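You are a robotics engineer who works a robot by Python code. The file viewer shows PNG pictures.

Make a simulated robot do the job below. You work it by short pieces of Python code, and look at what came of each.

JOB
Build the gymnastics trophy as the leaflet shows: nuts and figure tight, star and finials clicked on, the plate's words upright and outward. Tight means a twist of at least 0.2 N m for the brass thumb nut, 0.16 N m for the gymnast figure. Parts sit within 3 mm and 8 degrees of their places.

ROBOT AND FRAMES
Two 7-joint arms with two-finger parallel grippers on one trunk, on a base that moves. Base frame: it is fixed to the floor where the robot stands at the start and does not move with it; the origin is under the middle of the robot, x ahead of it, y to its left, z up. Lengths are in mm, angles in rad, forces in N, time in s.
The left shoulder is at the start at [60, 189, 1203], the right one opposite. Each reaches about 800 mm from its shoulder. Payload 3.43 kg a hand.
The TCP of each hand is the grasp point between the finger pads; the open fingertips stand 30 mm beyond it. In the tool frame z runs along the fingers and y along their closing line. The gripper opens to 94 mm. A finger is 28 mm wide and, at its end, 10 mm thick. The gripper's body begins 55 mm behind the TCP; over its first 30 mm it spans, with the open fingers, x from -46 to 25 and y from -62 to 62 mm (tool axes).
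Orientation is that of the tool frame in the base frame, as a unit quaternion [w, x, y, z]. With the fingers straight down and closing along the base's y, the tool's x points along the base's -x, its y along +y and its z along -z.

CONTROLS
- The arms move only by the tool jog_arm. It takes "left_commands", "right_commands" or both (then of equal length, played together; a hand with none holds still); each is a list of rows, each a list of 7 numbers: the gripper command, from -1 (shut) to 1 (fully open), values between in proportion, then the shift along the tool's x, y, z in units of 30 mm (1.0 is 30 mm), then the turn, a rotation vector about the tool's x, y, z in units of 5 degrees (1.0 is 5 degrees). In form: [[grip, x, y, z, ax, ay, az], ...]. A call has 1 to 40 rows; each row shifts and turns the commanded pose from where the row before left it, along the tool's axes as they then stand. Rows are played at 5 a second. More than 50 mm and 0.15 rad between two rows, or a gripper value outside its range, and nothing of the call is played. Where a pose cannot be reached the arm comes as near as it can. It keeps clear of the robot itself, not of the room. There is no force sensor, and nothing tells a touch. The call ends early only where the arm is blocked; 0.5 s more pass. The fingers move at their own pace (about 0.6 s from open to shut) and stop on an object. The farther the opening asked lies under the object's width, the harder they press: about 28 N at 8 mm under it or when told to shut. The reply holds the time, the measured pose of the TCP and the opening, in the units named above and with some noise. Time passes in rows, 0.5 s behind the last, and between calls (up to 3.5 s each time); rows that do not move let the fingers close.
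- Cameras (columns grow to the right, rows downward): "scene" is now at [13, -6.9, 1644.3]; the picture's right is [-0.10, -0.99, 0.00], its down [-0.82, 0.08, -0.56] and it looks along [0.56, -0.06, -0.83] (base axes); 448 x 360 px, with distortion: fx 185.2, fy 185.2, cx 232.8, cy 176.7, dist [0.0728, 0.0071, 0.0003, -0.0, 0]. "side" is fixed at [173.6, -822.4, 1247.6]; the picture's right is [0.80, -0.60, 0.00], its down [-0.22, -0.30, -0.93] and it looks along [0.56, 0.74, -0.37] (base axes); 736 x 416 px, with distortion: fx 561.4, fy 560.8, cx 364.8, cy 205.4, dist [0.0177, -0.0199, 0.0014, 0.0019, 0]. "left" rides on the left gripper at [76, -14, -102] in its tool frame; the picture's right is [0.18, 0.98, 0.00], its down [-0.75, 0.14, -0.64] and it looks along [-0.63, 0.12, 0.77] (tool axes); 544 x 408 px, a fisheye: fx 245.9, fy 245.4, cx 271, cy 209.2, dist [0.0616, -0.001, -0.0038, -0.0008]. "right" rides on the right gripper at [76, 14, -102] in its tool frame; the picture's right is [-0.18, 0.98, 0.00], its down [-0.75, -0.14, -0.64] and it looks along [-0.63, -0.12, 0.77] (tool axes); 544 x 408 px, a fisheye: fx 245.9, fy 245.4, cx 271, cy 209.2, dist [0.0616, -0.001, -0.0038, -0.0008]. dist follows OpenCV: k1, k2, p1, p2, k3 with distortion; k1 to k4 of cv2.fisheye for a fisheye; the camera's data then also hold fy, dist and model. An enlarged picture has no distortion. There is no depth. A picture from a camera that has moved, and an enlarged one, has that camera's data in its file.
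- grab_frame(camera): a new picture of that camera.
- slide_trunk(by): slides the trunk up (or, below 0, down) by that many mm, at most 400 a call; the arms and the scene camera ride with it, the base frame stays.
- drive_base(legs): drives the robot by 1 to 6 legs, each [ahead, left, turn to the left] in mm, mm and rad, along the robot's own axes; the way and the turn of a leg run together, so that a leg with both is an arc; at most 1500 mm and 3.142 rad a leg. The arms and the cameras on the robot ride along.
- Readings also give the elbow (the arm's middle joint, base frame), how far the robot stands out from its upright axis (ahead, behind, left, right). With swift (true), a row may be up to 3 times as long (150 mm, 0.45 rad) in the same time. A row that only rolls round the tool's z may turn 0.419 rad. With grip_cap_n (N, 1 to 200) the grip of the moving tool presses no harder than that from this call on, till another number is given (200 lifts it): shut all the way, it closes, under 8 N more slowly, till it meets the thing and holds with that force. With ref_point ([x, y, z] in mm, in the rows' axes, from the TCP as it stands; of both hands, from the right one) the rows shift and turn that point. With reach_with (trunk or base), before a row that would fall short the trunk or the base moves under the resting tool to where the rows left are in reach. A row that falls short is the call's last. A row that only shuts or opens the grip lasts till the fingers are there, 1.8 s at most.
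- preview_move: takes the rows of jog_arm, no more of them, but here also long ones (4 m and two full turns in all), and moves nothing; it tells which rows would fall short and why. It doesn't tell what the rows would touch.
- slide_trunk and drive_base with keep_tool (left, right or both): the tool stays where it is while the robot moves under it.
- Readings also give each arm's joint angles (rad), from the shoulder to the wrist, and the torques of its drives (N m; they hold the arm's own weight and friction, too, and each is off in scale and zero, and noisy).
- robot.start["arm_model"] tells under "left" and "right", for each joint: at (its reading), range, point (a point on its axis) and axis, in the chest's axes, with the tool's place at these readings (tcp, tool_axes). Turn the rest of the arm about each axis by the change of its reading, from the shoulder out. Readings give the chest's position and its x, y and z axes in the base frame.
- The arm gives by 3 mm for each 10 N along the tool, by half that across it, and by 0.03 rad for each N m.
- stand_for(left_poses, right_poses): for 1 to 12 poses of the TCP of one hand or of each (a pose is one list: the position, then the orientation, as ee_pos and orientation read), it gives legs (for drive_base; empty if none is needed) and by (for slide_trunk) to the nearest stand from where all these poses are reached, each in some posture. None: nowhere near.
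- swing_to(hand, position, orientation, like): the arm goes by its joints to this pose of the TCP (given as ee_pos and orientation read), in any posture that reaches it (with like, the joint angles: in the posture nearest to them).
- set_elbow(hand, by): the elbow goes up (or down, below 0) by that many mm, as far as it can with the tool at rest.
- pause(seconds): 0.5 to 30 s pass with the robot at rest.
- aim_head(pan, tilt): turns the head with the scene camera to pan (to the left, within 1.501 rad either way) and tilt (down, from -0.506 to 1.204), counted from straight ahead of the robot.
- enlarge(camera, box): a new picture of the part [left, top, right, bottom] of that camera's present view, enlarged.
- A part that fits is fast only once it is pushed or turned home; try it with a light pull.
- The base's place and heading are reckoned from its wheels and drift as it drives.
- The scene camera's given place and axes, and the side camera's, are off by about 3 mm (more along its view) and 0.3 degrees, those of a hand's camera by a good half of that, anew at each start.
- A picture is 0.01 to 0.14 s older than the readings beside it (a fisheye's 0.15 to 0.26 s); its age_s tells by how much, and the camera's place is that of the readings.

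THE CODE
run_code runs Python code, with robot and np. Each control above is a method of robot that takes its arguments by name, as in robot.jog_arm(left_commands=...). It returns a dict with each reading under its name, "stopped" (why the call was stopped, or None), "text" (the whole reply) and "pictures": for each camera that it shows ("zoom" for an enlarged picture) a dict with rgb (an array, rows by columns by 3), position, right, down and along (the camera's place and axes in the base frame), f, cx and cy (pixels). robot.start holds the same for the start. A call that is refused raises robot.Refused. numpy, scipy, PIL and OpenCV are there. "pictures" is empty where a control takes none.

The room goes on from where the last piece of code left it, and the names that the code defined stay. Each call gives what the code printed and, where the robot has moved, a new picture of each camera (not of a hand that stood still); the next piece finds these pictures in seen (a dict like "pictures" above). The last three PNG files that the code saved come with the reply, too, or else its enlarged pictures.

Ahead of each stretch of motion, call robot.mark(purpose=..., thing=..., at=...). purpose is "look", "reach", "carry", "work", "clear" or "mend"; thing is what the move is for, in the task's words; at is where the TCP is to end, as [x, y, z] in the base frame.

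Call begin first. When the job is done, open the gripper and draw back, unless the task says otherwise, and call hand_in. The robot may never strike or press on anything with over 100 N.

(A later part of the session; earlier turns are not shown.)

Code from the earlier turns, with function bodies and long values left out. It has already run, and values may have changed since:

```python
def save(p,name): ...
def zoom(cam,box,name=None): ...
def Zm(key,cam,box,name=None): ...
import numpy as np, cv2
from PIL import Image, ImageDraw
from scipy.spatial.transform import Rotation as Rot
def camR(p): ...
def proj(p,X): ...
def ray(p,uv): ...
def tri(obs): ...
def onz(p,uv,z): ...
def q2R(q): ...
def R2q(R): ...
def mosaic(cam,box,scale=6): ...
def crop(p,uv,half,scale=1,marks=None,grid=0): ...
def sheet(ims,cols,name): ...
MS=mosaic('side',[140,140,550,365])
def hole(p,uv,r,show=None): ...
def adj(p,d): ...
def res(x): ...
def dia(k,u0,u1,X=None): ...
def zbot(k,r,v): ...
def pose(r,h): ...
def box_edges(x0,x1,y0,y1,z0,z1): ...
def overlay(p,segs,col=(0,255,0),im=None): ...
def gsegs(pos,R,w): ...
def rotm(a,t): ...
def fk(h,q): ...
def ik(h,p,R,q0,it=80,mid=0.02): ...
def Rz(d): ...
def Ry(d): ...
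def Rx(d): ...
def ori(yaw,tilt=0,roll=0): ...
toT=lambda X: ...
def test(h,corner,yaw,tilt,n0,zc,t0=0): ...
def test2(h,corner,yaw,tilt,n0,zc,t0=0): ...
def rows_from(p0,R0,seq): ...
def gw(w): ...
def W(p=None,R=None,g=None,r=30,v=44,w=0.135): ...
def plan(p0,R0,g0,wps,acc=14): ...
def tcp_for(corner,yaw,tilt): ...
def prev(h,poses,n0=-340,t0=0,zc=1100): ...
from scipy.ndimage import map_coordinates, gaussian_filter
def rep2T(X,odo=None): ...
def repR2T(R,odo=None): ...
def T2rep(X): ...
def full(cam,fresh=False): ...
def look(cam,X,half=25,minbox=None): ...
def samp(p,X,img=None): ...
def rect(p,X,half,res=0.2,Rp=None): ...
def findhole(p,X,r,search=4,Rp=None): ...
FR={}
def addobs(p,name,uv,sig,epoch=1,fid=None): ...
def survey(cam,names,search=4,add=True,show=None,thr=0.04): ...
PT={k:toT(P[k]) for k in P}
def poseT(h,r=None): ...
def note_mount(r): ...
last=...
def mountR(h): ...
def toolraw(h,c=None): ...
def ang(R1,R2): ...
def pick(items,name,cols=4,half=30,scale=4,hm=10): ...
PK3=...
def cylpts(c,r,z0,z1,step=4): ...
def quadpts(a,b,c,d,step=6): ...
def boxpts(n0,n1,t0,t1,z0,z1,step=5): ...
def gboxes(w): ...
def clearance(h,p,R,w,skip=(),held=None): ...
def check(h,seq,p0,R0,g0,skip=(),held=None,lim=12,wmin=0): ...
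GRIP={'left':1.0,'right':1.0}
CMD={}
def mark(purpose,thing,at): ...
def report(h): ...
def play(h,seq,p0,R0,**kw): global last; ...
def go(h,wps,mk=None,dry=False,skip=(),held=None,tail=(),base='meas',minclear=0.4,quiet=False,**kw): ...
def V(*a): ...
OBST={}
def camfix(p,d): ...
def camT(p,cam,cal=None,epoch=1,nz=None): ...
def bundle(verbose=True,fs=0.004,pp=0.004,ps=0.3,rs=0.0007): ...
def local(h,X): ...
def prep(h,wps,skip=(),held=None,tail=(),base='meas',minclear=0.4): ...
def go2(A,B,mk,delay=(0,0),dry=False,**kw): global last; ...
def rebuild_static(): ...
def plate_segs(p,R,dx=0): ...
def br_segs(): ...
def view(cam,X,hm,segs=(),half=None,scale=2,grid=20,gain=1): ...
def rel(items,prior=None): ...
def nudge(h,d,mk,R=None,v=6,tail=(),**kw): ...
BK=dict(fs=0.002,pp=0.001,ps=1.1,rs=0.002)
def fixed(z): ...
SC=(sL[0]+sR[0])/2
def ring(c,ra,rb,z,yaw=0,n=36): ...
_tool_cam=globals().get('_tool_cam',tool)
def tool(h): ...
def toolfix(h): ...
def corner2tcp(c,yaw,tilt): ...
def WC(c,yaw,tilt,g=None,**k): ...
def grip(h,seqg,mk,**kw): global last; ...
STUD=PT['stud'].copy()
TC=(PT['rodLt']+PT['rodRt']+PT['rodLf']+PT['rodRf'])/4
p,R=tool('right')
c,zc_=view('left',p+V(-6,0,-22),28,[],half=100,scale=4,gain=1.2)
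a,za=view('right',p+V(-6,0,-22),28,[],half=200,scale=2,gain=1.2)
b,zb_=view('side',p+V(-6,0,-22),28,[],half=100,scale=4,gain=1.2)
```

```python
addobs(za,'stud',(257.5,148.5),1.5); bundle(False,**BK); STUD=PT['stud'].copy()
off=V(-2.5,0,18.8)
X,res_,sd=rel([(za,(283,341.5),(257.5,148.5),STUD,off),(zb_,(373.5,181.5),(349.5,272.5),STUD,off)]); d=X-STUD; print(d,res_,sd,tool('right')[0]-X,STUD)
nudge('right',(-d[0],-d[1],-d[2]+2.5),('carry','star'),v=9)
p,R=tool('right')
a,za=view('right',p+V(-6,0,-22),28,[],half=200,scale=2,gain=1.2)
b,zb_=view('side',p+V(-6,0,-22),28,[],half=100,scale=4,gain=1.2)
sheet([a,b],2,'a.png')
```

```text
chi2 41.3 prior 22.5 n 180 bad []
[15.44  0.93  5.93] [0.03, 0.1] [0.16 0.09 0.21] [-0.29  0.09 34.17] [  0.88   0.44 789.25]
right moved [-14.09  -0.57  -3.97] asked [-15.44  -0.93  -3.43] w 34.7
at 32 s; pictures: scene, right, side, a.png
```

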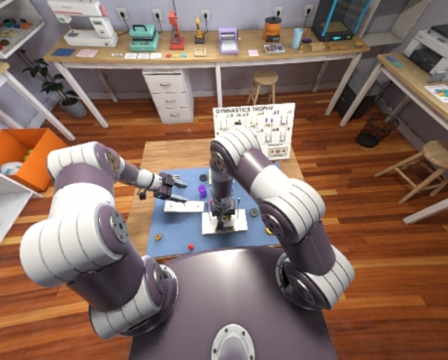

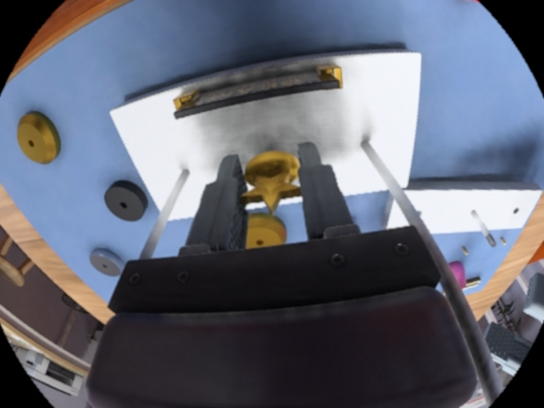

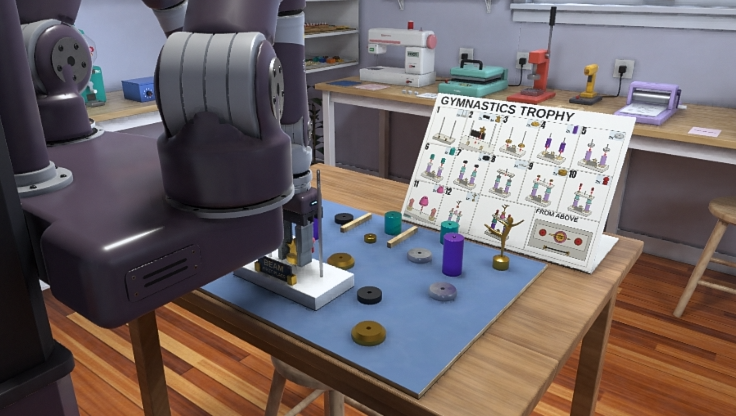

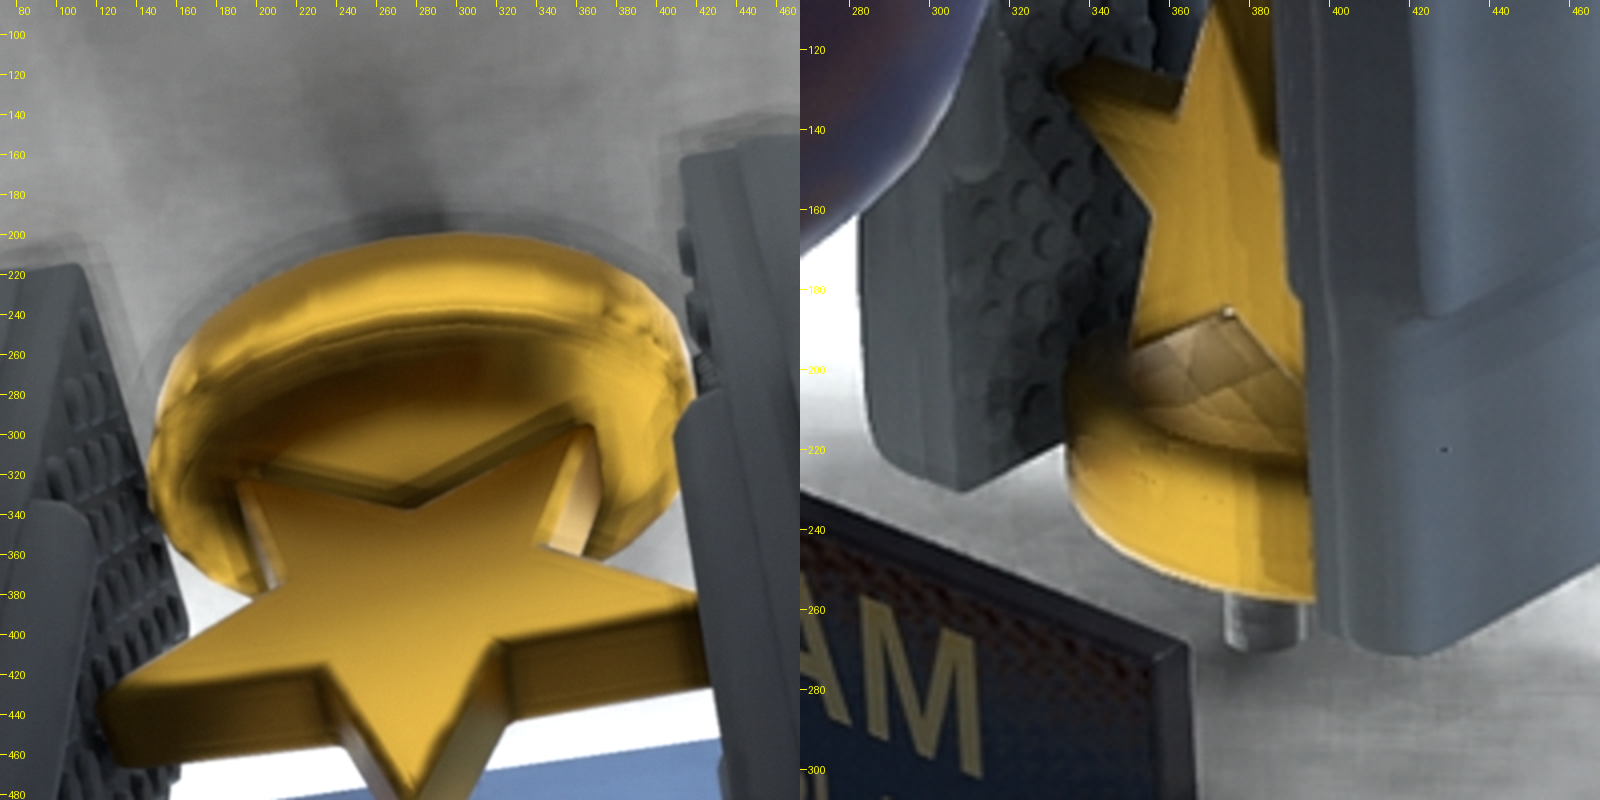

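```python
print(survey('right',['gold2','black2','gold1','slabL'],search=4)); bundle(False,**BK); STUD=PT['stud'].copy()
zaf=fixed(za); zbf=fixed(zb_); print(proj(zbf,STUD-V(0,0,7)))
X,res_,sd=rel([(zaf,(276,337),proj(zaf,STUD)[0],STUD,off),(zbf,(374.5,185),proj(zbf,STUD)[0],STUD,off)]); d=X-STUD; print(d,res_,tool('right')[0]-X)
print(last['right_joint torques'])
```

```text
{'gold2': ([-1.1, 1.0], 0.48, 0.14, True), 'black2': ([-1.1, 1.1], 0.74, 0.56, True), 'gold1': ([-1.3, 0.9], 0.38, 0.1, True), 'slabL': ([-1.1, -0.1], 0.62, 0.36, True)}
chi2 41.8 prior 24.2 n 184 bad []
[[384.4  266.41]]
[ 0.98 -0.44  2.67] [0.33, 1.08] [-0.01  0.01 34.24]
[0.07, -12.44, -8.63, -0.99, -0.04, 0.15, 0.18]
at 32 s; pictures: 345_zoom.png, 346_zoom.png, 347_zoom.png
```

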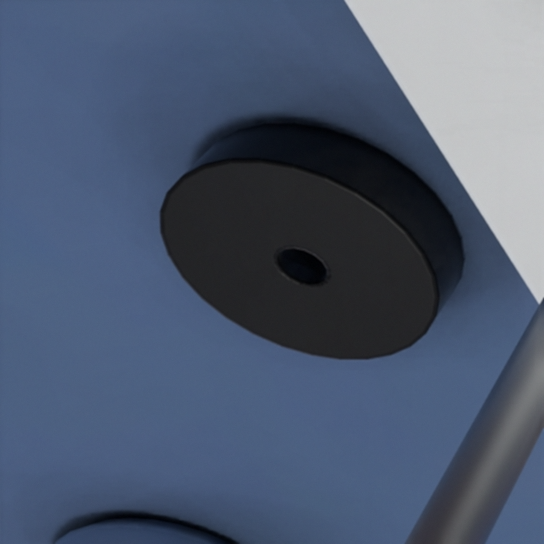

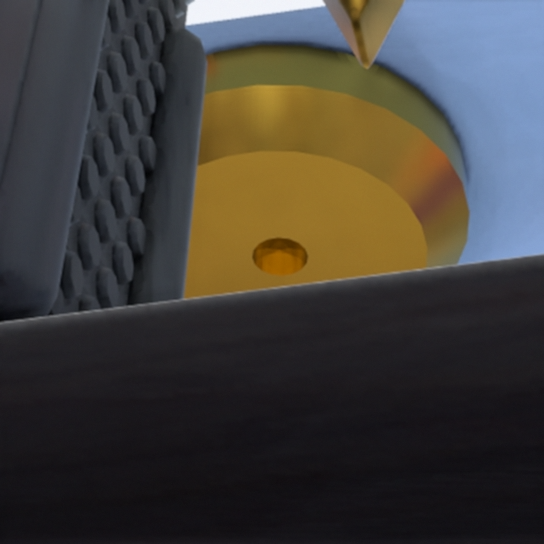

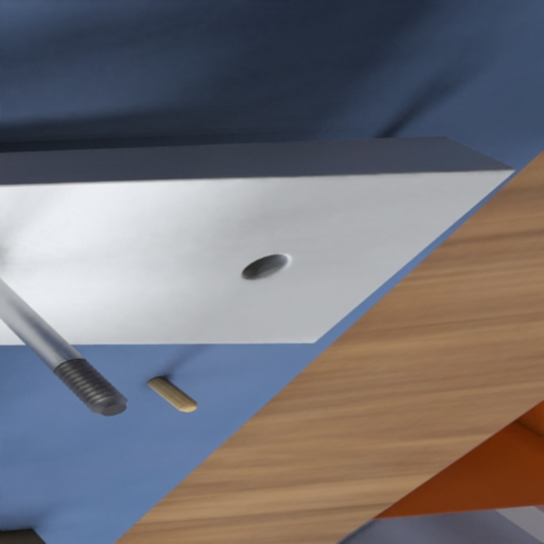

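```python
def tiny(): Image.new('RGB',(8,8)).save('z.png')
def tq(h): return np.array(last[h+'_joint torques'])
def force(h,t0):
    q=last[h+'_joint angles']; p,R,pts,axs=fk(h,q); J=np.cross(axs,p-pts)/1000
    F_=np.linalg.lstsq(J[:6],(tq(h)-t0)[:6],rcond=None)[0]; return F_
t0=tq('right'); z0=tool('right')[0][2]
nudge('right',(-0.4,0.1,-6.5),('work','star'),v=4); print(force('right',t0),tq('right'),z0-tool('right')[0][2])
p,R=tool('right')
a,za=view('right',p+V(-6,0,-22),28,[],half=200,scale=1.5,gain=1.2)
b,zb_=view('side',p+V(-6,0,-22),28,[],half=100,scale=3,gain=1.2)
sheet([a,b],2,'a.png')
```

```text
right moved [-0.5  -1.17 -7.89] asked [-0.4  0.1 -6.5] w 34.7 
[-1.3  -0.76  1.32] [  0.03 -12.57  -7.97  -0.36  -0.13   0.14   0.22] 7.889665619781454
at 32 s; pictures: scene, right, side, a.png
```

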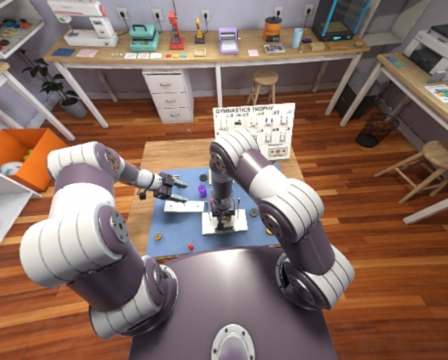

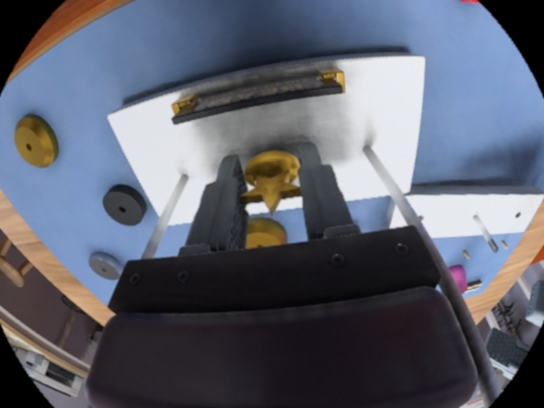

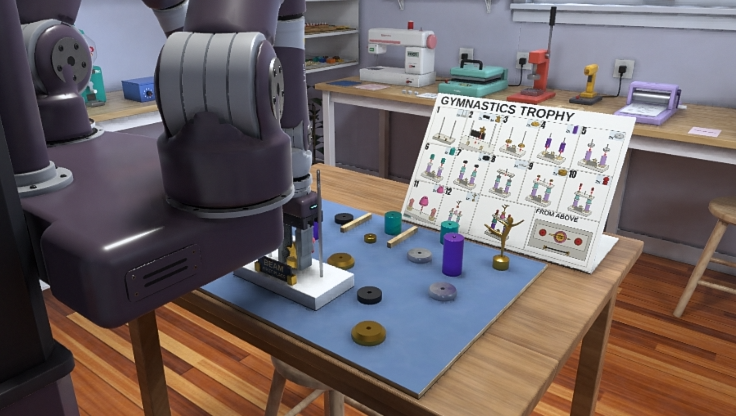

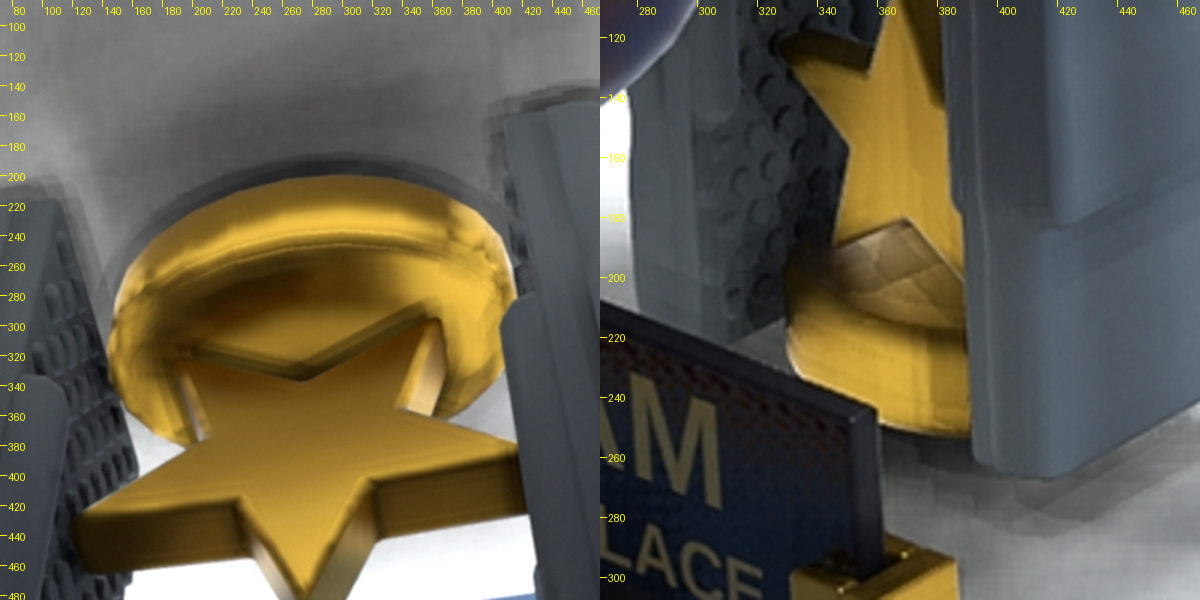

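```python
def sidez(X,hm=28):  # a fixed zoom of the side camera, for comparing pictures
    return look('side',X,hm)
REF=STUD+V(0,0,8)
v1,_=view('side',REF,28,[],half=70,scale=4,gain=1.2)
nudge('right',(0,0,-8.5),('work','star'),v=3); print(force('right',t0),tq('right'),z0-tool('right')[0][2])
v2,_=view('side',REF,28,[],half=70,scale=4,gain=1.2)
sheet([v1,v2],2,'a.png')
```

```text
right moved [-0.16  0.31 -1.29] asked [ 0.   0.  -8.5] w 34.7 
[  1.21  -0.03 -17.61] [ 0.31 -6.92 -5.07 -0.33  0.   -0.16  0.13] 9.179355256788995
at 33 s; pictures: scene, side, a.png
```

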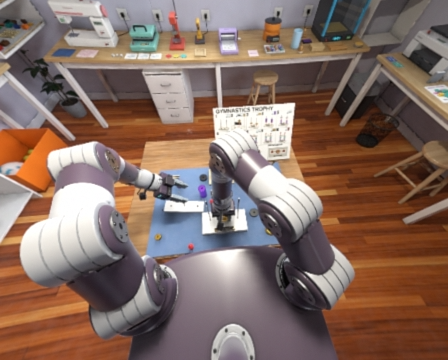

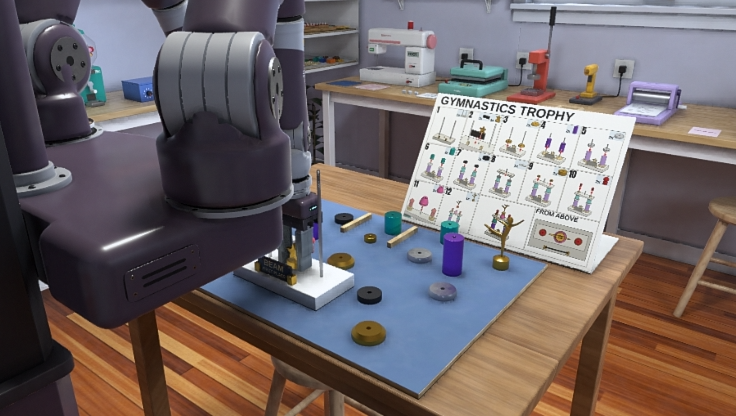

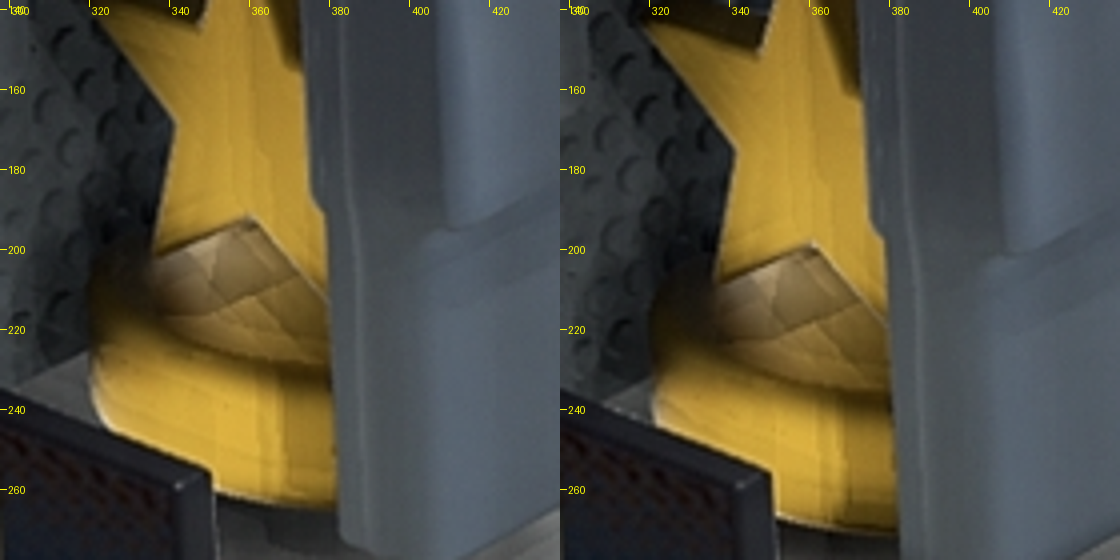

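```python
from scipy.optimize import brentq
MS_T=camT(MS,'side',epoch=0)
def zon(z,xy,v): return brentq(lambda h_: proj(z,V(xy[0],xy[1],h_))[0][1]-v,600,1200)
def zsil(z,c,ra,rb,yaw,v): return brentq(lambda h_: proj(z,np.array([a for a,b in ring(c,ra,rb,h_,yaw,120)]))[:,1].max()-v,600,1200)
print('mat',[round(zsil(MS_T,PT[k],r_,r_,0,v),2) for k,r_,v in [('purple2',18,819),('black2',21,988),('gold2',26,1237),('teal1',18,571)]],[PT[k][2] for k in ('purple2','black2','gold2','teal1')])
c=tri([(MS_T,(2086,816)),(camT(PK3[4]['raw'],'scene'),(233,163.5))])[0]; print(c,SC)
nz_=zon(MS_T,SC[:2]+(Rz(7.1)@V(-2.5,0,0))[:2],903); print('notch on mat',nz_,'foot silhouette',zsil(MS_T,SC,11,17,7.1,980.5))
_,zz=view('side',REF,28,[],half=70,scale=4)
print('notch now',zon(zz,STUD[:2]+V(-2.5,0),198),'foot',zsil(zz,STUD,11,17,0,272))
print('base top: stud foot',zsil(MS_T,STUD,2.75,2.75,0,761),'rod foot',zsil(MS_T,PT['rodRf'],3,3,0,825),'bracket',PT['brR'][2]-16)
tiny()
```

```text
mat [757.55, 757.53, 757.58, 757.67] [np.float64(826.9853471947422), np.float64(768.2918202472516), np.float64(771.1681517073041), np.float64(796.9823402706403)]
[ 139.76 -300.77  802.02] [ 139.46 -301.12  790.05]
notch on mat 776.5301710823314 foot silhouette 758.4439675970708
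notch now 801.5994280992701 foot 783.1710991114571
base top: stud foot 782.5483418920012 rod foot 782.2101776763822 bracket 781.5047535869805
at 33 s; pictures: z.png
```

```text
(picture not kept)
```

```python
nudge('right',(0,0,-3),('work','star'),v=3); print(force('right',t0))
v1,_=view('side',REF,28,[],half=70,scale=4,gain=1.2)
nudge('right',(0,0,10.8),('work','star'),v=5); print(force('right',t0))
v2,_=view('side',REF,28,[],half=70,scale=4,gain=1.2)
sheet([v1,v2],2,'a.png')
```

```text
right moved [0.   0.38 0.04] asked [ 0.  0. -3.] w 34.7 
[  2.04   1.66 -26.09]
right moved [-0.   -0.    0.02] asked [ 0.   0.  10.8] w 34.7 
[-2.56 -1.09  7.97]
at 35 s; pictures: scene, side, a.png
```

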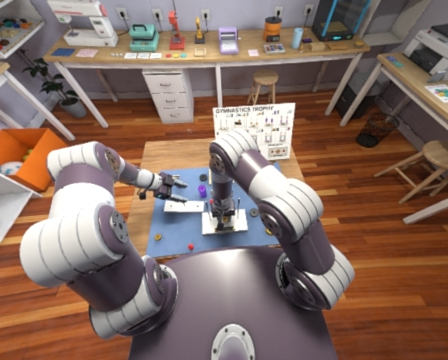

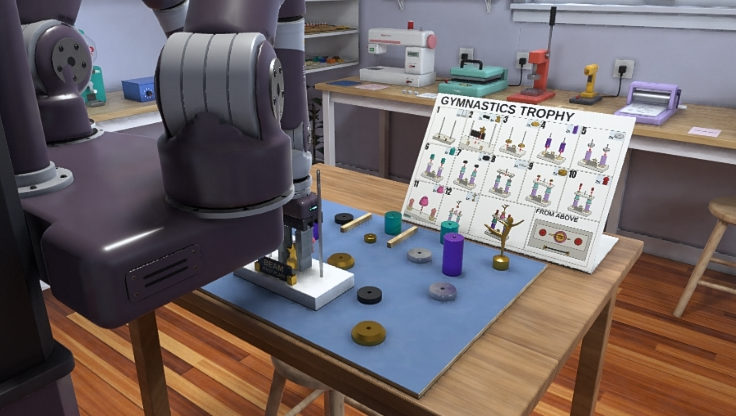

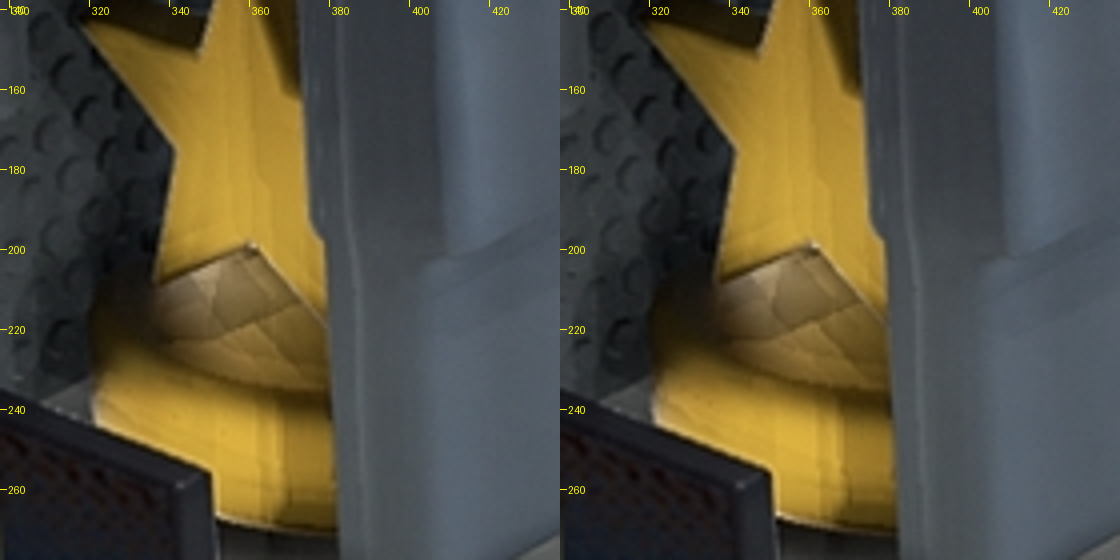

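```python
lib12=r'''
def start(h,base):
    if base=='cmd': return CMD[h]
    p,R=tool(h)
    if base=='meas' or np.linalg.norm(p-CMD[h][0])>4: return p,R
    k=0.7 if (h,last['clock']) in FR else 0.4
    return k*p+(1-k)*CMD[h][0],Rot.from_matrix([R,CMD[h][1]]).mean(weights=[k,1-k]).as_matrix()
def prep(h,wps,skip=(),held=None,tail=(),head=(),base='mix',minclear=0.4,quiet=False):
    p0,R0=start(h,base); g0=head[-1] if len(head) else GRIP[h]
    seq=plan(p0,R0,g0,wps); c=check(h,seq,p0,R0,g0,skip,held,wmin=last[h+'_width'] if held else 0) if minclear>-50 else {}
    seq=[(p0,R0,g) for g in head]+seq+[(seq[-1][0],seq[-1][1],g) for g in tail]
    if not quiet: print(h,len(seq),'rows; near:',c)
    if any(v[0]<minclear for v in c.values()): raise RuntimeError(f'too near {c}')
    return dict(h=h,seq=seq,p0=p0,R0=R0,g0=GRIP[h])
def go1(S,mk,dry=False,quiet=False,pv=True,**kw):
    h=S['h']
    if pv:
        t=robot.preview_move(**{h+'_commands':rows_from(S['p0'],S['R0'],S['seq'])[:40]})['text']
        if dry: print(t); return
        if not t.startswith('every row'): raise RuntimeError(t)
    mark(mk[0],mk[1],S['seq'][-1][0]); play(h,S['seq'],S['p0'],S['R0'],**kw)
    if not quiet: report(h)
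def nudge(h,d,mk,R=None,v=6,tail=(),g=None,**kw):
    p=tool(h)[0]; go1(prep(h,[W(CMD[h][0]+np.array(d,float),R,g,v=v)],tail=tail,base='cmd',minclear=-99,quiet=True),mk,quiet=True,pv=False,**kw)
    print(h,'moved',tool(h)[0]-p,'asked',np.array(d,float),'w',last[h+'_width'],last['stopped'] or '')
def rodoff(z,c,z0,z1,r=2.95,search=3.5):
    """sideways offset of an upright rod from c, as camera z sees it; gives the offset, the sideways unit vector and a score"""
    d=np.array(c[:2])-z['position'][:2]; d/=np.linalg.norm(d); u=V(-d[1],d[0],0)
    s=np.arange(-search-r-1,search+r+1,0.05); hs=np.linspace(z0,z1,40)
    X=V(c[0],c[1],0)+s[None,:,None]*u+hs[:,None,None]*V(0,0,1); I=np.log(samp(z,X)+15)
    res=np.linalg.norm(V(c[0],c[1],(z0+z1)/2)-z['position'])/z['f']
    from scipy.ndimage import gaussian_filter1d
    G=np.linalg.norm(gaussian_filter1d(gaussian_filter1d(I,max(2,res*0.6/0.05),axis=1,order=1),1.5,axis=0),axis=2); G=np.sqrt(G).mean(0)
    os_=np.arange(-search,search,0.02); sc=np.array([np.interp(os_-r,s,G),np.interp(os_+r,s,G)]); k=np.argmax(sc.prod(0))
    return os_[k],u,float(sc[:,k].min()/np.median(G))
def align(h,top,rh,rod,zr,cams,name='a.png',search=4,hm=22,use=None):
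    """offset of the held part's top hole (predicted at top) from the rod's axis"""
    A=np.eye(3)*1e-4; A[2,2]=1/1.0**2; b=A@top; ims=[]; rs=[]
    for cam in cams:
        z=look(cam,top,14); zr_=zr[cam] if isinstance(zr,dict) else zr; z2=look(cam,V(rod[0],rod[1],np.mean(zr_)),max(14,(zr_[1]-zr_[0])/2+4))
        if z is None or z2 is None: continue
        d=top-z['position']; el=-d[2]/np.linalg.norm(d)
        Xh,uv,s,s15=findhole(z,top,rh,search if el>0.45 else search*2.2); o,u,sr=rodoff(z2,rod,*zr_)
        oo,dd=ray(z,uv); e=u@(oo+dd*np.linalg.norm(d)-V(rod[0],rod[1],0))-o
        ok=(s15>0.02 and sr>1.15) if use is None else cam in use
        print(f'  {cam}: hole {s:.2f}/{s15:.2f} at {(Xh-top)[:2]} rod {o:.2f}/{sr:.2f} u {u[:2]} side error {e:.2f}','' if ok else 'UNUSED')
        if ok:
            sg=max(0.12,0.5*np.linalg.norm(d)/z['f']); A+=np.outer(u,u)/sg**2; b+=u*(e+u@V(rod[0],rod[1],0))/sg**2
        c=V(rod[0],rod[1],0)+o*u; mid=V(top[0],top[1],(top[2]+zr_[0])/2+2); hm_=max(hm,(top[2]-zr_[0])/2+6)
        zz=look(cam,mid,hm_); half=int(hm_*zz['f']/np.linalg.norm(mid-zz['position'])); z3=dict(zz)
        S=400/(2*half); im=crop(z3,proj(zz,mid)[0],half,S); dr=ImageDraw.Draw(im); o0=np.round(proj(zz,mid)[0]-half); T=lambda X:[tuple(t) for t in (proj(zz,X)-o0+0.5)*S-0.5]
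        dr.line(T([a for a,_ in ring(Xh,rh,rh,Xh[2])]),fill=(0,255,0))
        for sgn in (-1,1): dr.line(T([c+sgn*2.95*u+V(0,0,zr_[0]),c+sgn*2.95*u+V(0,0,zr_[1])]),fill=(255,0,0))
        ims.append(im)
    X=np.linalg.solve(A,b); sd=np.sqrt(np.diag(np.linalg.inv(A))); d=X[:2]-np.array(rod[:2]); print('  offset',d,'sd',sd[:2],'predicted',top[:2]-rod[:2])
    if name: sheet(ims,len(ims),name)
    return d
'''
open('lib12.py','w').write(lib12); exec(lib12)
ZM=757.6; ZB=781.9; rebuild_static()
OBST['star']=np.vstack([boxpts(STUD[0]-2.5,STUD[0]+2.5,STUD[1]-17.5,STUD[1]+17.5,ZB,ZB+45,3),boxpts(STUD[0]-11,STUD[0]+11,STUD[1]-17,STUD[1]+17,ZB,ZB+12,4)])
p,R=tool('right'); CMD['right']=(p+V(0,0,2.2),R)
def hd(yaw): return V(np.cos(np.radians(yaw)),np.sin(np.radians(yaw)),0)
def atz(X,z): return V(X[0],X[1],z)
g2=atz(PT['gold2'],ZM+1.5)-0.5*hd(80); g1=atz(PT['gold1'],ZM+1.5)-0.5*hd(-86)
A=prep('right',[W(atz(p,1030),r=25),W(V(-15,-150,1010),ori(45,15),gw(66),r=80),WC(g2+V(0,0,70),80,42,r=40),WC(g2+V(0,0,15),80,42,r=0,v=30),WC(g2,80,42,v=10)],head=[gw(46),gw(46)],base='cmd',skip=('star',))
B=prep('left',[WC(g1+V(0,40,75),-86,42,gw(64),r=45),WC(g1+V(0,0,15),-86,42,r=5,v=30),WC(g1,-86,42,v=10)])
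go2(A,B,('reach','gold rings'),delay=(0,14),dry=True); tiny()
```

```text
right 27 rows; near: {'gold2': (7.0, 'finger', 23), 'rodL': (7.6, 'body', 1), 'rodR': (6.3, 'body', 1), 'mat': (1.5, 'finger', 24)}
left 11 rows; near: {'gold1': (6.1, 'finger', 9), 'base': (0.4, 'finger2', 10), 'mat': (1.5, 'finger', 10)}
27 rows, hands apart 189 every row is in reach
at 35 s; pictures: scene, side, z.png
```

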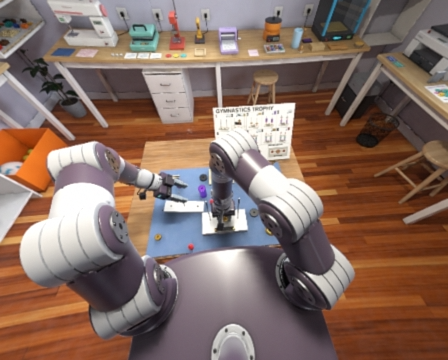

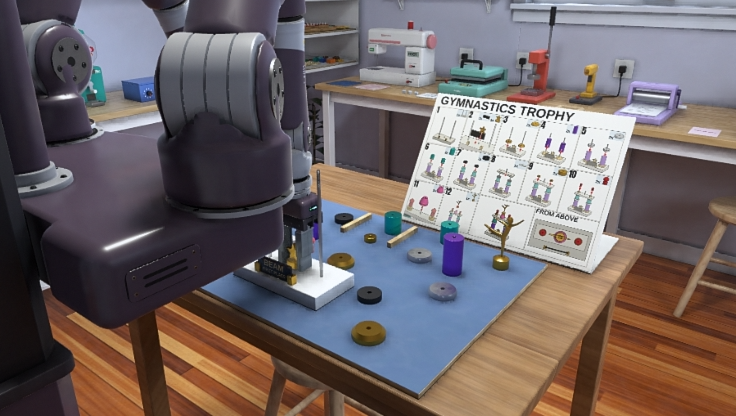

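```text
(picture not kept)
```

```python
g1=atz(PT['gold1'],ZM+1.5)-0.5*hd(-91)
B=prep('left',[WC(g1+V(0,40,75),-91,42,gw(62),r=45),WC(g1+V(0,0,15),-91,42,r=5,v=30),WC(g1,-91,42,v=10)])
go2(A,B,('reach','gold rings'),delay=(0,14))
ims=[]
for h,k in (('left','gold1'),('right','gold2')):
    z=look(h,PT[k],14); Xh,uv,s,s15=findhole(z,PT[k],3.8,6); p,R=_tool_cam(h); print(h,Xh-PT[k],s,s15,'corner',tool(h)[0]+tool(h)[1]@V(14,0,30)-atz(PT[k],ZM))
    ims.append(view(h,PT[k],40,[ring(PT[k],3.8,3.8,PT[k][2])],half=260,scale=1,gain=1.2,grid=0)[0])
ims.append(view('side',PT['gold2'],40,[],half=130,scale=2,gain=1.2,grid=0)[0])
sheet(ims,3,'a.png')
```

```text
left 11 rows; near: {'gold1': (5.0, 'finger', 9), 'base': (3.2, 'finger2', 10), 'mat': (1.5, 'finger', 10)}
27 rows, hands apart 189 every row is in reach
right at [ -61.03 -219.05  790.94] w 65.9 err [ 0.61 -1.52  0.18] ang [ 0.28 -0.08 -0.14] q [ 0.72  0.34  1.59  1.12  0.94  0.79 -3.03] chest 1147.1 t 40.6 
left at [ 92.94 -19.06 790.8 ] w 61.6 err [-0.05 -1.36  0.04] ang [ 0.36 -0.06  0.2 ] q [-0.19  0.76  1.07  0.97  1.37  0.73 -2.64] chest 1147.1 t 40.6 
left [-0.1  -3.62  0.  ] 0.6667953551840609 0.3578861395695822 corner [ 0.03 -0.67  1.48]
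right [1.58 1.58 0.  ] 0.7206387542391154 0.4389833318929792 corner [ 0.59 -1.86  1.73]
at 41 s; pictures: scene, right, left, side, a.png
```

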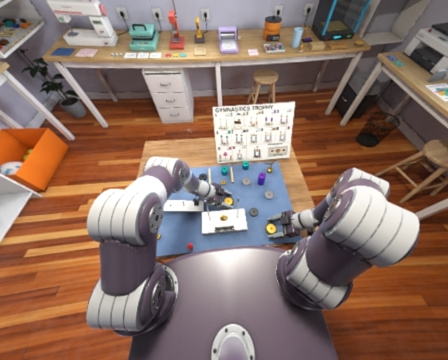

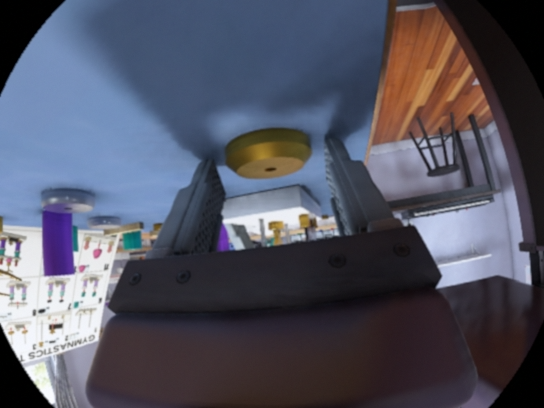

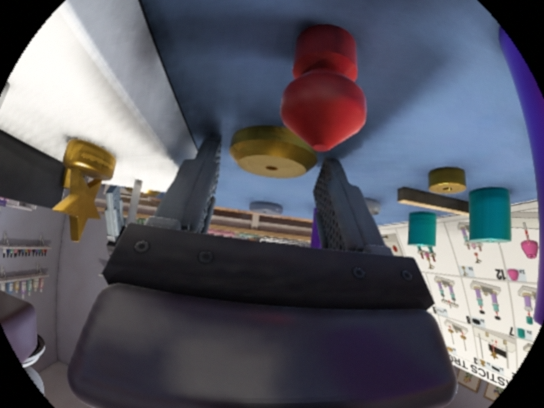

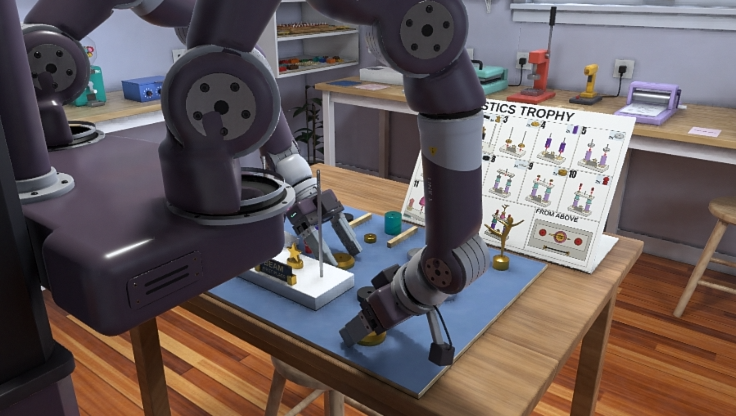

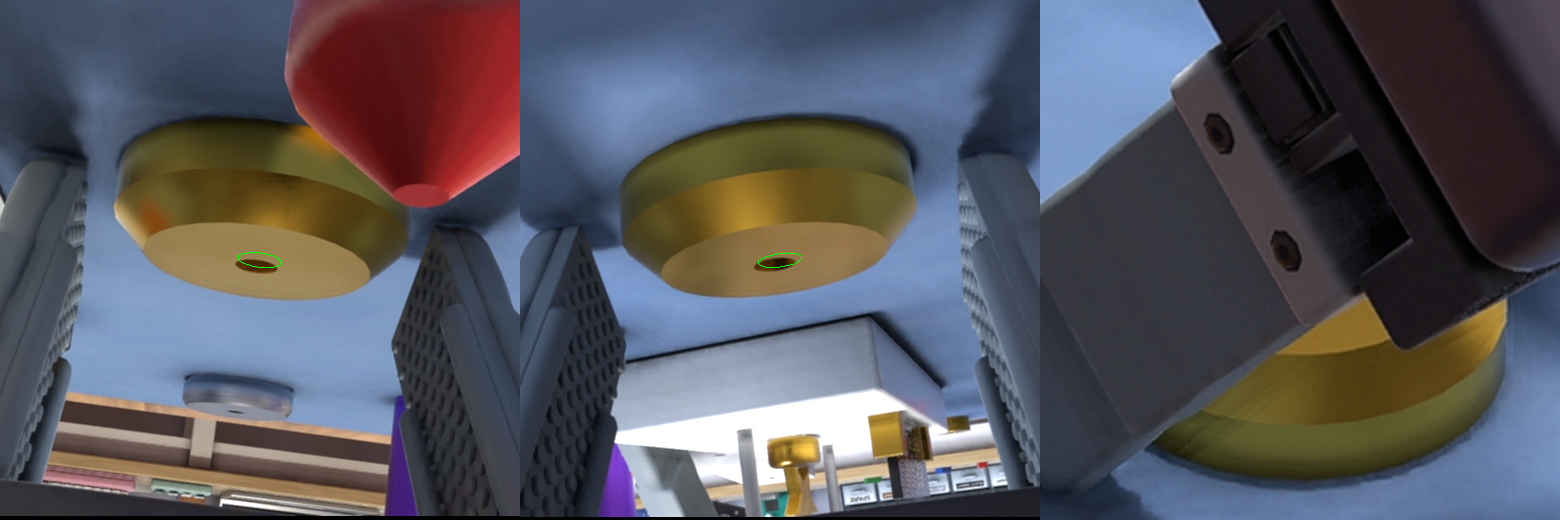

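```python
def grip2(gl,gr,mk,**kw):
    global last
    mark(mk[0],mk[1],tool('left')[0])
    last=robot.jog_arm(left_commands=[[float(g),0,0,0,0,0,0] for g in gl],right_commands=[[float(g),0,0,0,0,0,0] for g in gr],**kw); GRIP['left']=gl[-1]; GRIP['right']=gr[-1]; print('w',last['left_width'],last['right_width'],last['stopped'] or '')
grip2([gw(55),-1],[gw(56),-1],('reach','gold rings'))
def inhand(h,top_up,rh,show=True,search=8,name=None):
    """top hole of the held part in the tool frame, assuming the part's axis goes through the finger corners"""
    p,R=_tool_cam(h); up=V(-np.sin(np.radians(TILT[h])),0,-np.cos(np.radians(TILT[h]))); X=p+R@(V(14 if TILT[h] else 0,0,30)+up*top_up)
    z=look(h,X,16); Rp=np.stack([np.cross(R[:,1],R@up),R[:,1],R@up],1); Xh,uv,s,s15=findhole(z,X,rh,search,Rp)
    print(h,'hole off (ahead, side)',(Rp.T@(Xh-X))[:2],round(s,2),round(s15,2)); return R.T@(Xh-p)
TILT={'left':42,'right':42}
for h in ('left','right'): inhand(h,12.5,3.8)
ims=[view(h,PT[k],40,[],half=260,scale=1,gain=1.2,grid=0)[0] for h,k in (('left','gold1'),('right','gold2'))]; sheet(ims,2,'a.png')
```

```text
w 50.3 50.5 
left hole off (ahead, side) [4.54 0.38] 0.67 0.36
right hole off (ahead, side) [ 8.06 -0.42] 0.73 0.45
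at 42 s; pictures: scene, right, left, side, a.png
```

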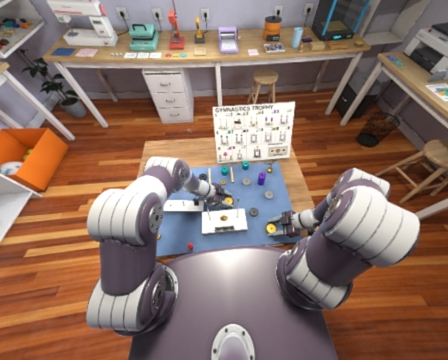

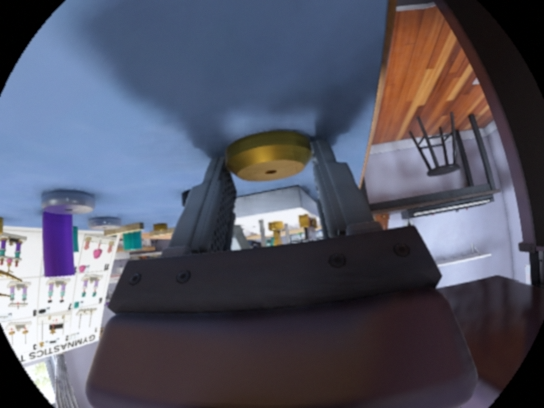

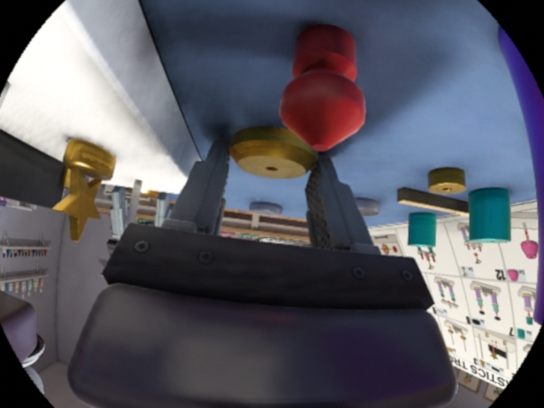

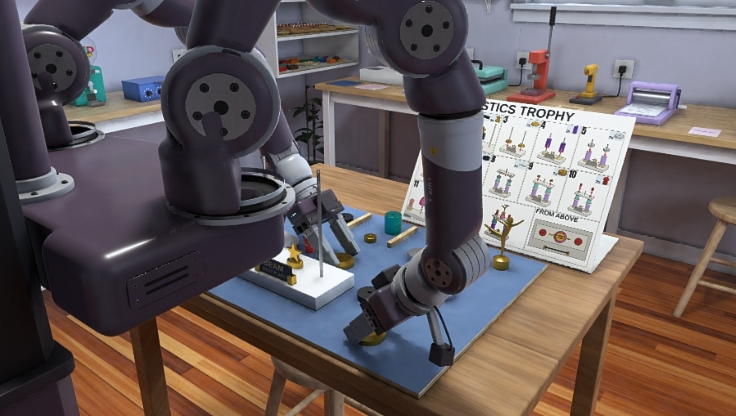

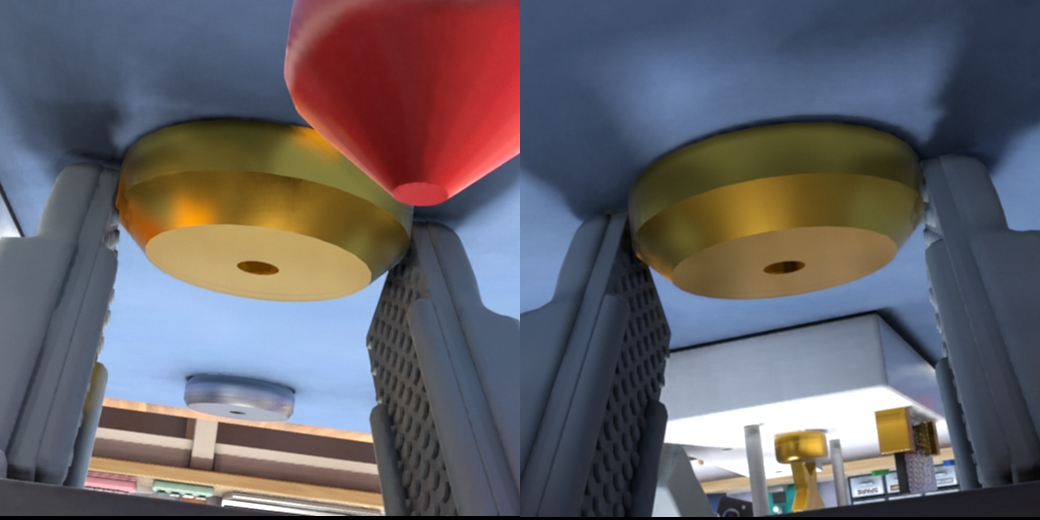

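```python
HG=((6,0,30),(22,22,18))
A=prep('left',[W(CMD['left'][0]+V(0,0,22),v=14)],minclear=-99); B=prep('right',[W(CMD['right'][0]+V(0,0,22),v=14)],minclear=-99)
del OBST['gold1'],OBST['gold2']
go2(A,B,('carry','gold rings'))
IH={h:inhand(h,12.5,3.8,search=10) for h in ('left','right')}
ims=[]
for h in ('left','right'):
    p,R=_tool_cam(h); ims.append(view(h,p+R@V(10,0,26),40,[],half=260,scale=1,gain=1.2,grid=0)[0])
sheet(ims,2,'a.png')
```

```text
left 3 rows; near: {}
right 3 rows; near: {}
3 rows, hands apart 236 every row is in reach
left at [ 93.3  -16.52 813.02] w 50.3 err [0.32 1.17 0.26] ang [0.33 0.04 0.17] q [-0.18  0.69  1.1   0.99  1.33  0.74 -2.6 ] chest 1152.7 t 43.9 
right at [ -62.4  -216.39  811.98] w 50.5 err [-0.76  1.15 -0.79] ang [ 0.08  0.12 -0.03] q [ 0.71  0.26  1.59  1.18  0.94  0.8  -3.01] chest 1152.7 t 43.9 
left hole off (ahead, side) [4.54 0.38] 0.68 0.37
right hole off (ahead, side) [ 8.06 -0.34] 0.59 0.27
at 44 s; pictures: scene, right, left, side, a.png
```

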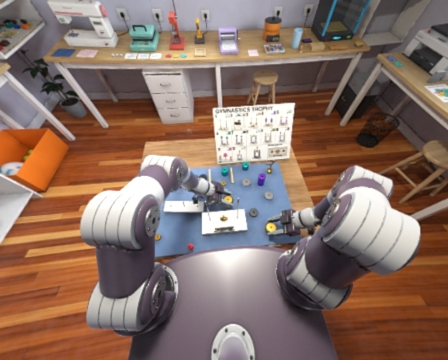

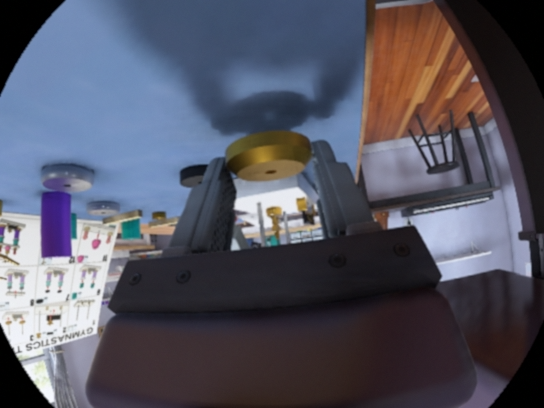

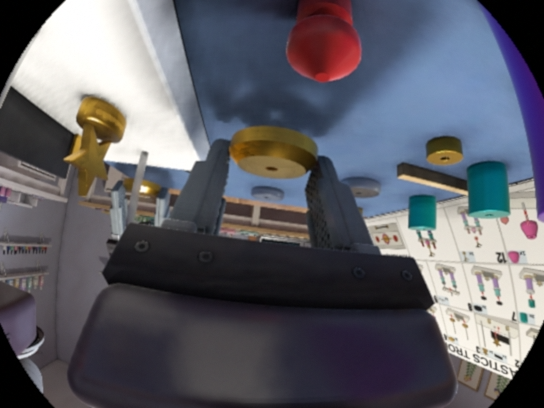

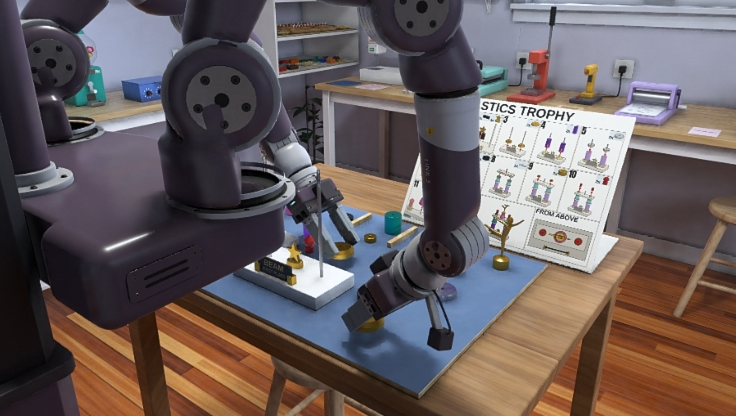

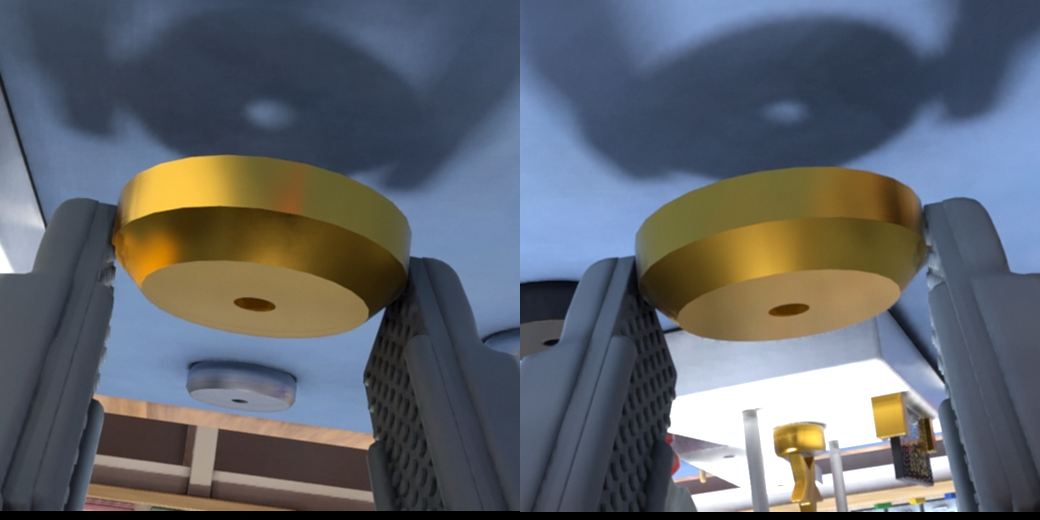

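```python
lib13=r'''
def upv(h): return V(-np.sin(np.radians(TILT[h])),0,-np.cos(np.radians(TILT[h])))
def inhand(h,top_up,rh,rtop,search=10,span=9):
    """top hole of the held part in the tool frame: its ray from the hole, its distance from the top's known radius"""
    p,R=_tool_cam(h); up=upv(h); C=V(14 if TILT[h] else 0,0,30); X=p+R@(C+up*top_up)
    z=look(h,X,rtop+12); Rp=np.stack([np.cross(R[:,1],R@up),R[:,1],R@up],1); Xh,uv,s,s15=findhole(z,X,rh,search,Rp)
    o,d=ray(z,uv); a=np.linspace(0,2*np.pi,120,endpoint=False); U=np.c_[np.cos(a),np.sin(a),0*a]@Rp.T
    L=np.log(z['rgb'].astype(float)+15); ks=np.arange(-span,span,0.1); sc=[]
    for k in ks:
        c=Xh+d*k; A_=proj(z,c+U*rtop); n_=proj(z,c+U*(rtop+0.5))-A_; t_=np.roll(A_,1,0)-np.roll(A_,-1,0); n_=np.c_[-t_[:,1],t_[:,0]]; n_/=np.linalg.norm(n_,axis=1)[:,None]
        f=lambda q: np.stack([map_coordinates(L[...,i],[q[:,1],q[:,0]],order=1,mode='nearest') for i in range(3)],1)
        sc.append(np.sqrt(np.linalg.norm(f(A_+n_)-f(A_-n_),axis=1)).mean())
    k=ks[int(np.argmax(sc))] if TILT[h] else 0; Xh=Xh+d*k; loc=Rp.T@(Xh-(p+R@C))
    print(h,'hole from corner (ahead, side, up)',loc,'scores',round(s,2),round(s15,2),round(max(sc)/np.median(sc),2)); return R.T@(Xh-p)
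def tcp_for_top(h,top,R): return np.array(top,float)-R@IH[h]
def WT(h,top,yaw,g=None,**k):
    R=ori(yaw,TILT[h]); return W(tcp_for_top(h,top,R),R,g,**k)
def topnow(h,base='mix'):
    p,R=start(h,base); return p+R@IH[h]
def heldbox(h,r,ht):
    c=IH[h]-upv(h)*ht/2; s,c_=np.sin(np.radians(TILT[h])),np.cos(np.radians(TILT[h]))
    return ('cyl',c,upv(h),r,ht/2)
_clear0=globals().get('_clear0',clearance)
def clearance(h,p,R,w,skip=(),held=None):
    if held is None or held[0]!='cyl': return _clear0(h,p,R,w,skip,held)
    best=_clear0(h,p,R,w,skip,None); _,c,up,r,hh=held; c=p+R@c; up=R@up
    for k,pts in OBST.items():
        if k in skip or k in THRU: continue
        D=pts-c; ax=D@up; q=np.c_[np.linalg.norm(D-np.outer(ax,up),axis=1)-r,np.abs(ax)-hh]; d=(np.linalg.norm(np.maximum(q,0),axis=1)+np.minimum(q.max(1),0)).min()
        if d<best.get(k,(1e9,))[0]: best[k]=(d,'held')
    return best
THRU=set()
'''
open('lib13.py','w').write(lib13); exec(lib13)
IH={h:inhand(h,12.5,3.8,20) for h in ('left','right')}
ROD={'left':atz((PT['rodLt']+PT['rodLf'])/2,973.4),'right':atz((PT['rodRt']+PT['rodRf'])/2,973.4)}; print(ROD,PT['rodLt'],PT['rodRt'])
RY={'left':-80,'right':78}
def over(h,ht,gap): return ROD[h]+V(0,0,ht+gap)
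A=prep('left',[WT('left',V(95,-20,900),-91,r=50),WT('left',V(70,25,1012),-86,r=40),WT('left',over('left',14,24),RY['left'],r=12),WT('left',over('left',14,6),RY['left'],v=10)],held=heldbox('left',26,14))
B=prep('right',[WT('right',V(-50,-190,900),80,r=50),WT('right',V(-22,-125,1012),79,r=40),WT('right',over('right',14,24),RY['right'],r=12),WT('right',over('right',14,6),RY['right'],v=10)],held=heldbox('right',26,14))
go2(A,B,('carry','gold rings'),delay=(0,4),dry=True); tiny()
```

```text
left hole from corner (ahead, side, up) [ 1.14 -0.04 13.57] scores 0.7 0.5 2.11
right hole from corner (ahead, side, up) [ 5.24 -0.16 13.32] scores 0.62 0.42 1.77
{'left': array([  0.97,  62.51, 973.4 ]), 'right': array([  0.96, -61.51, 973.4 ])} [  0.85  62.59 973.83] [  1.19 -61.49 973.02]
left 12 rows; near: {'rodL': (4.9, 'held', 11)}
right 12 rows; near: {'rodR': (4.9, 'held', 11)}
16 rows, hands apart 130 every row is in reach
at 44 s; pictures: scene, side, z.png
```

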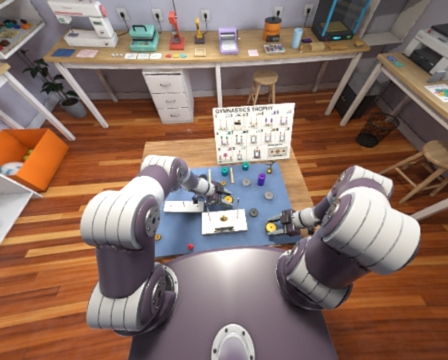

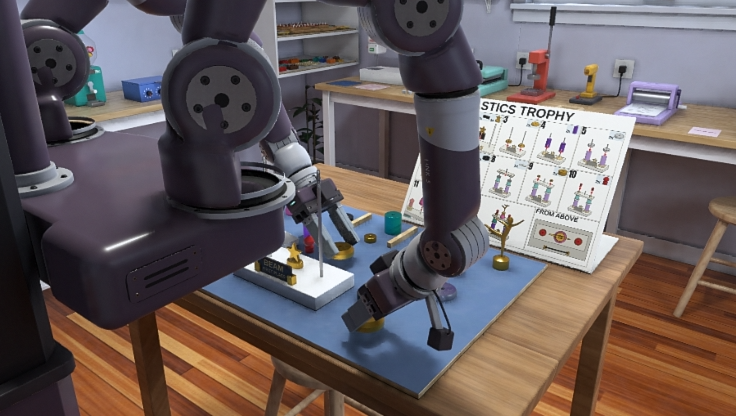

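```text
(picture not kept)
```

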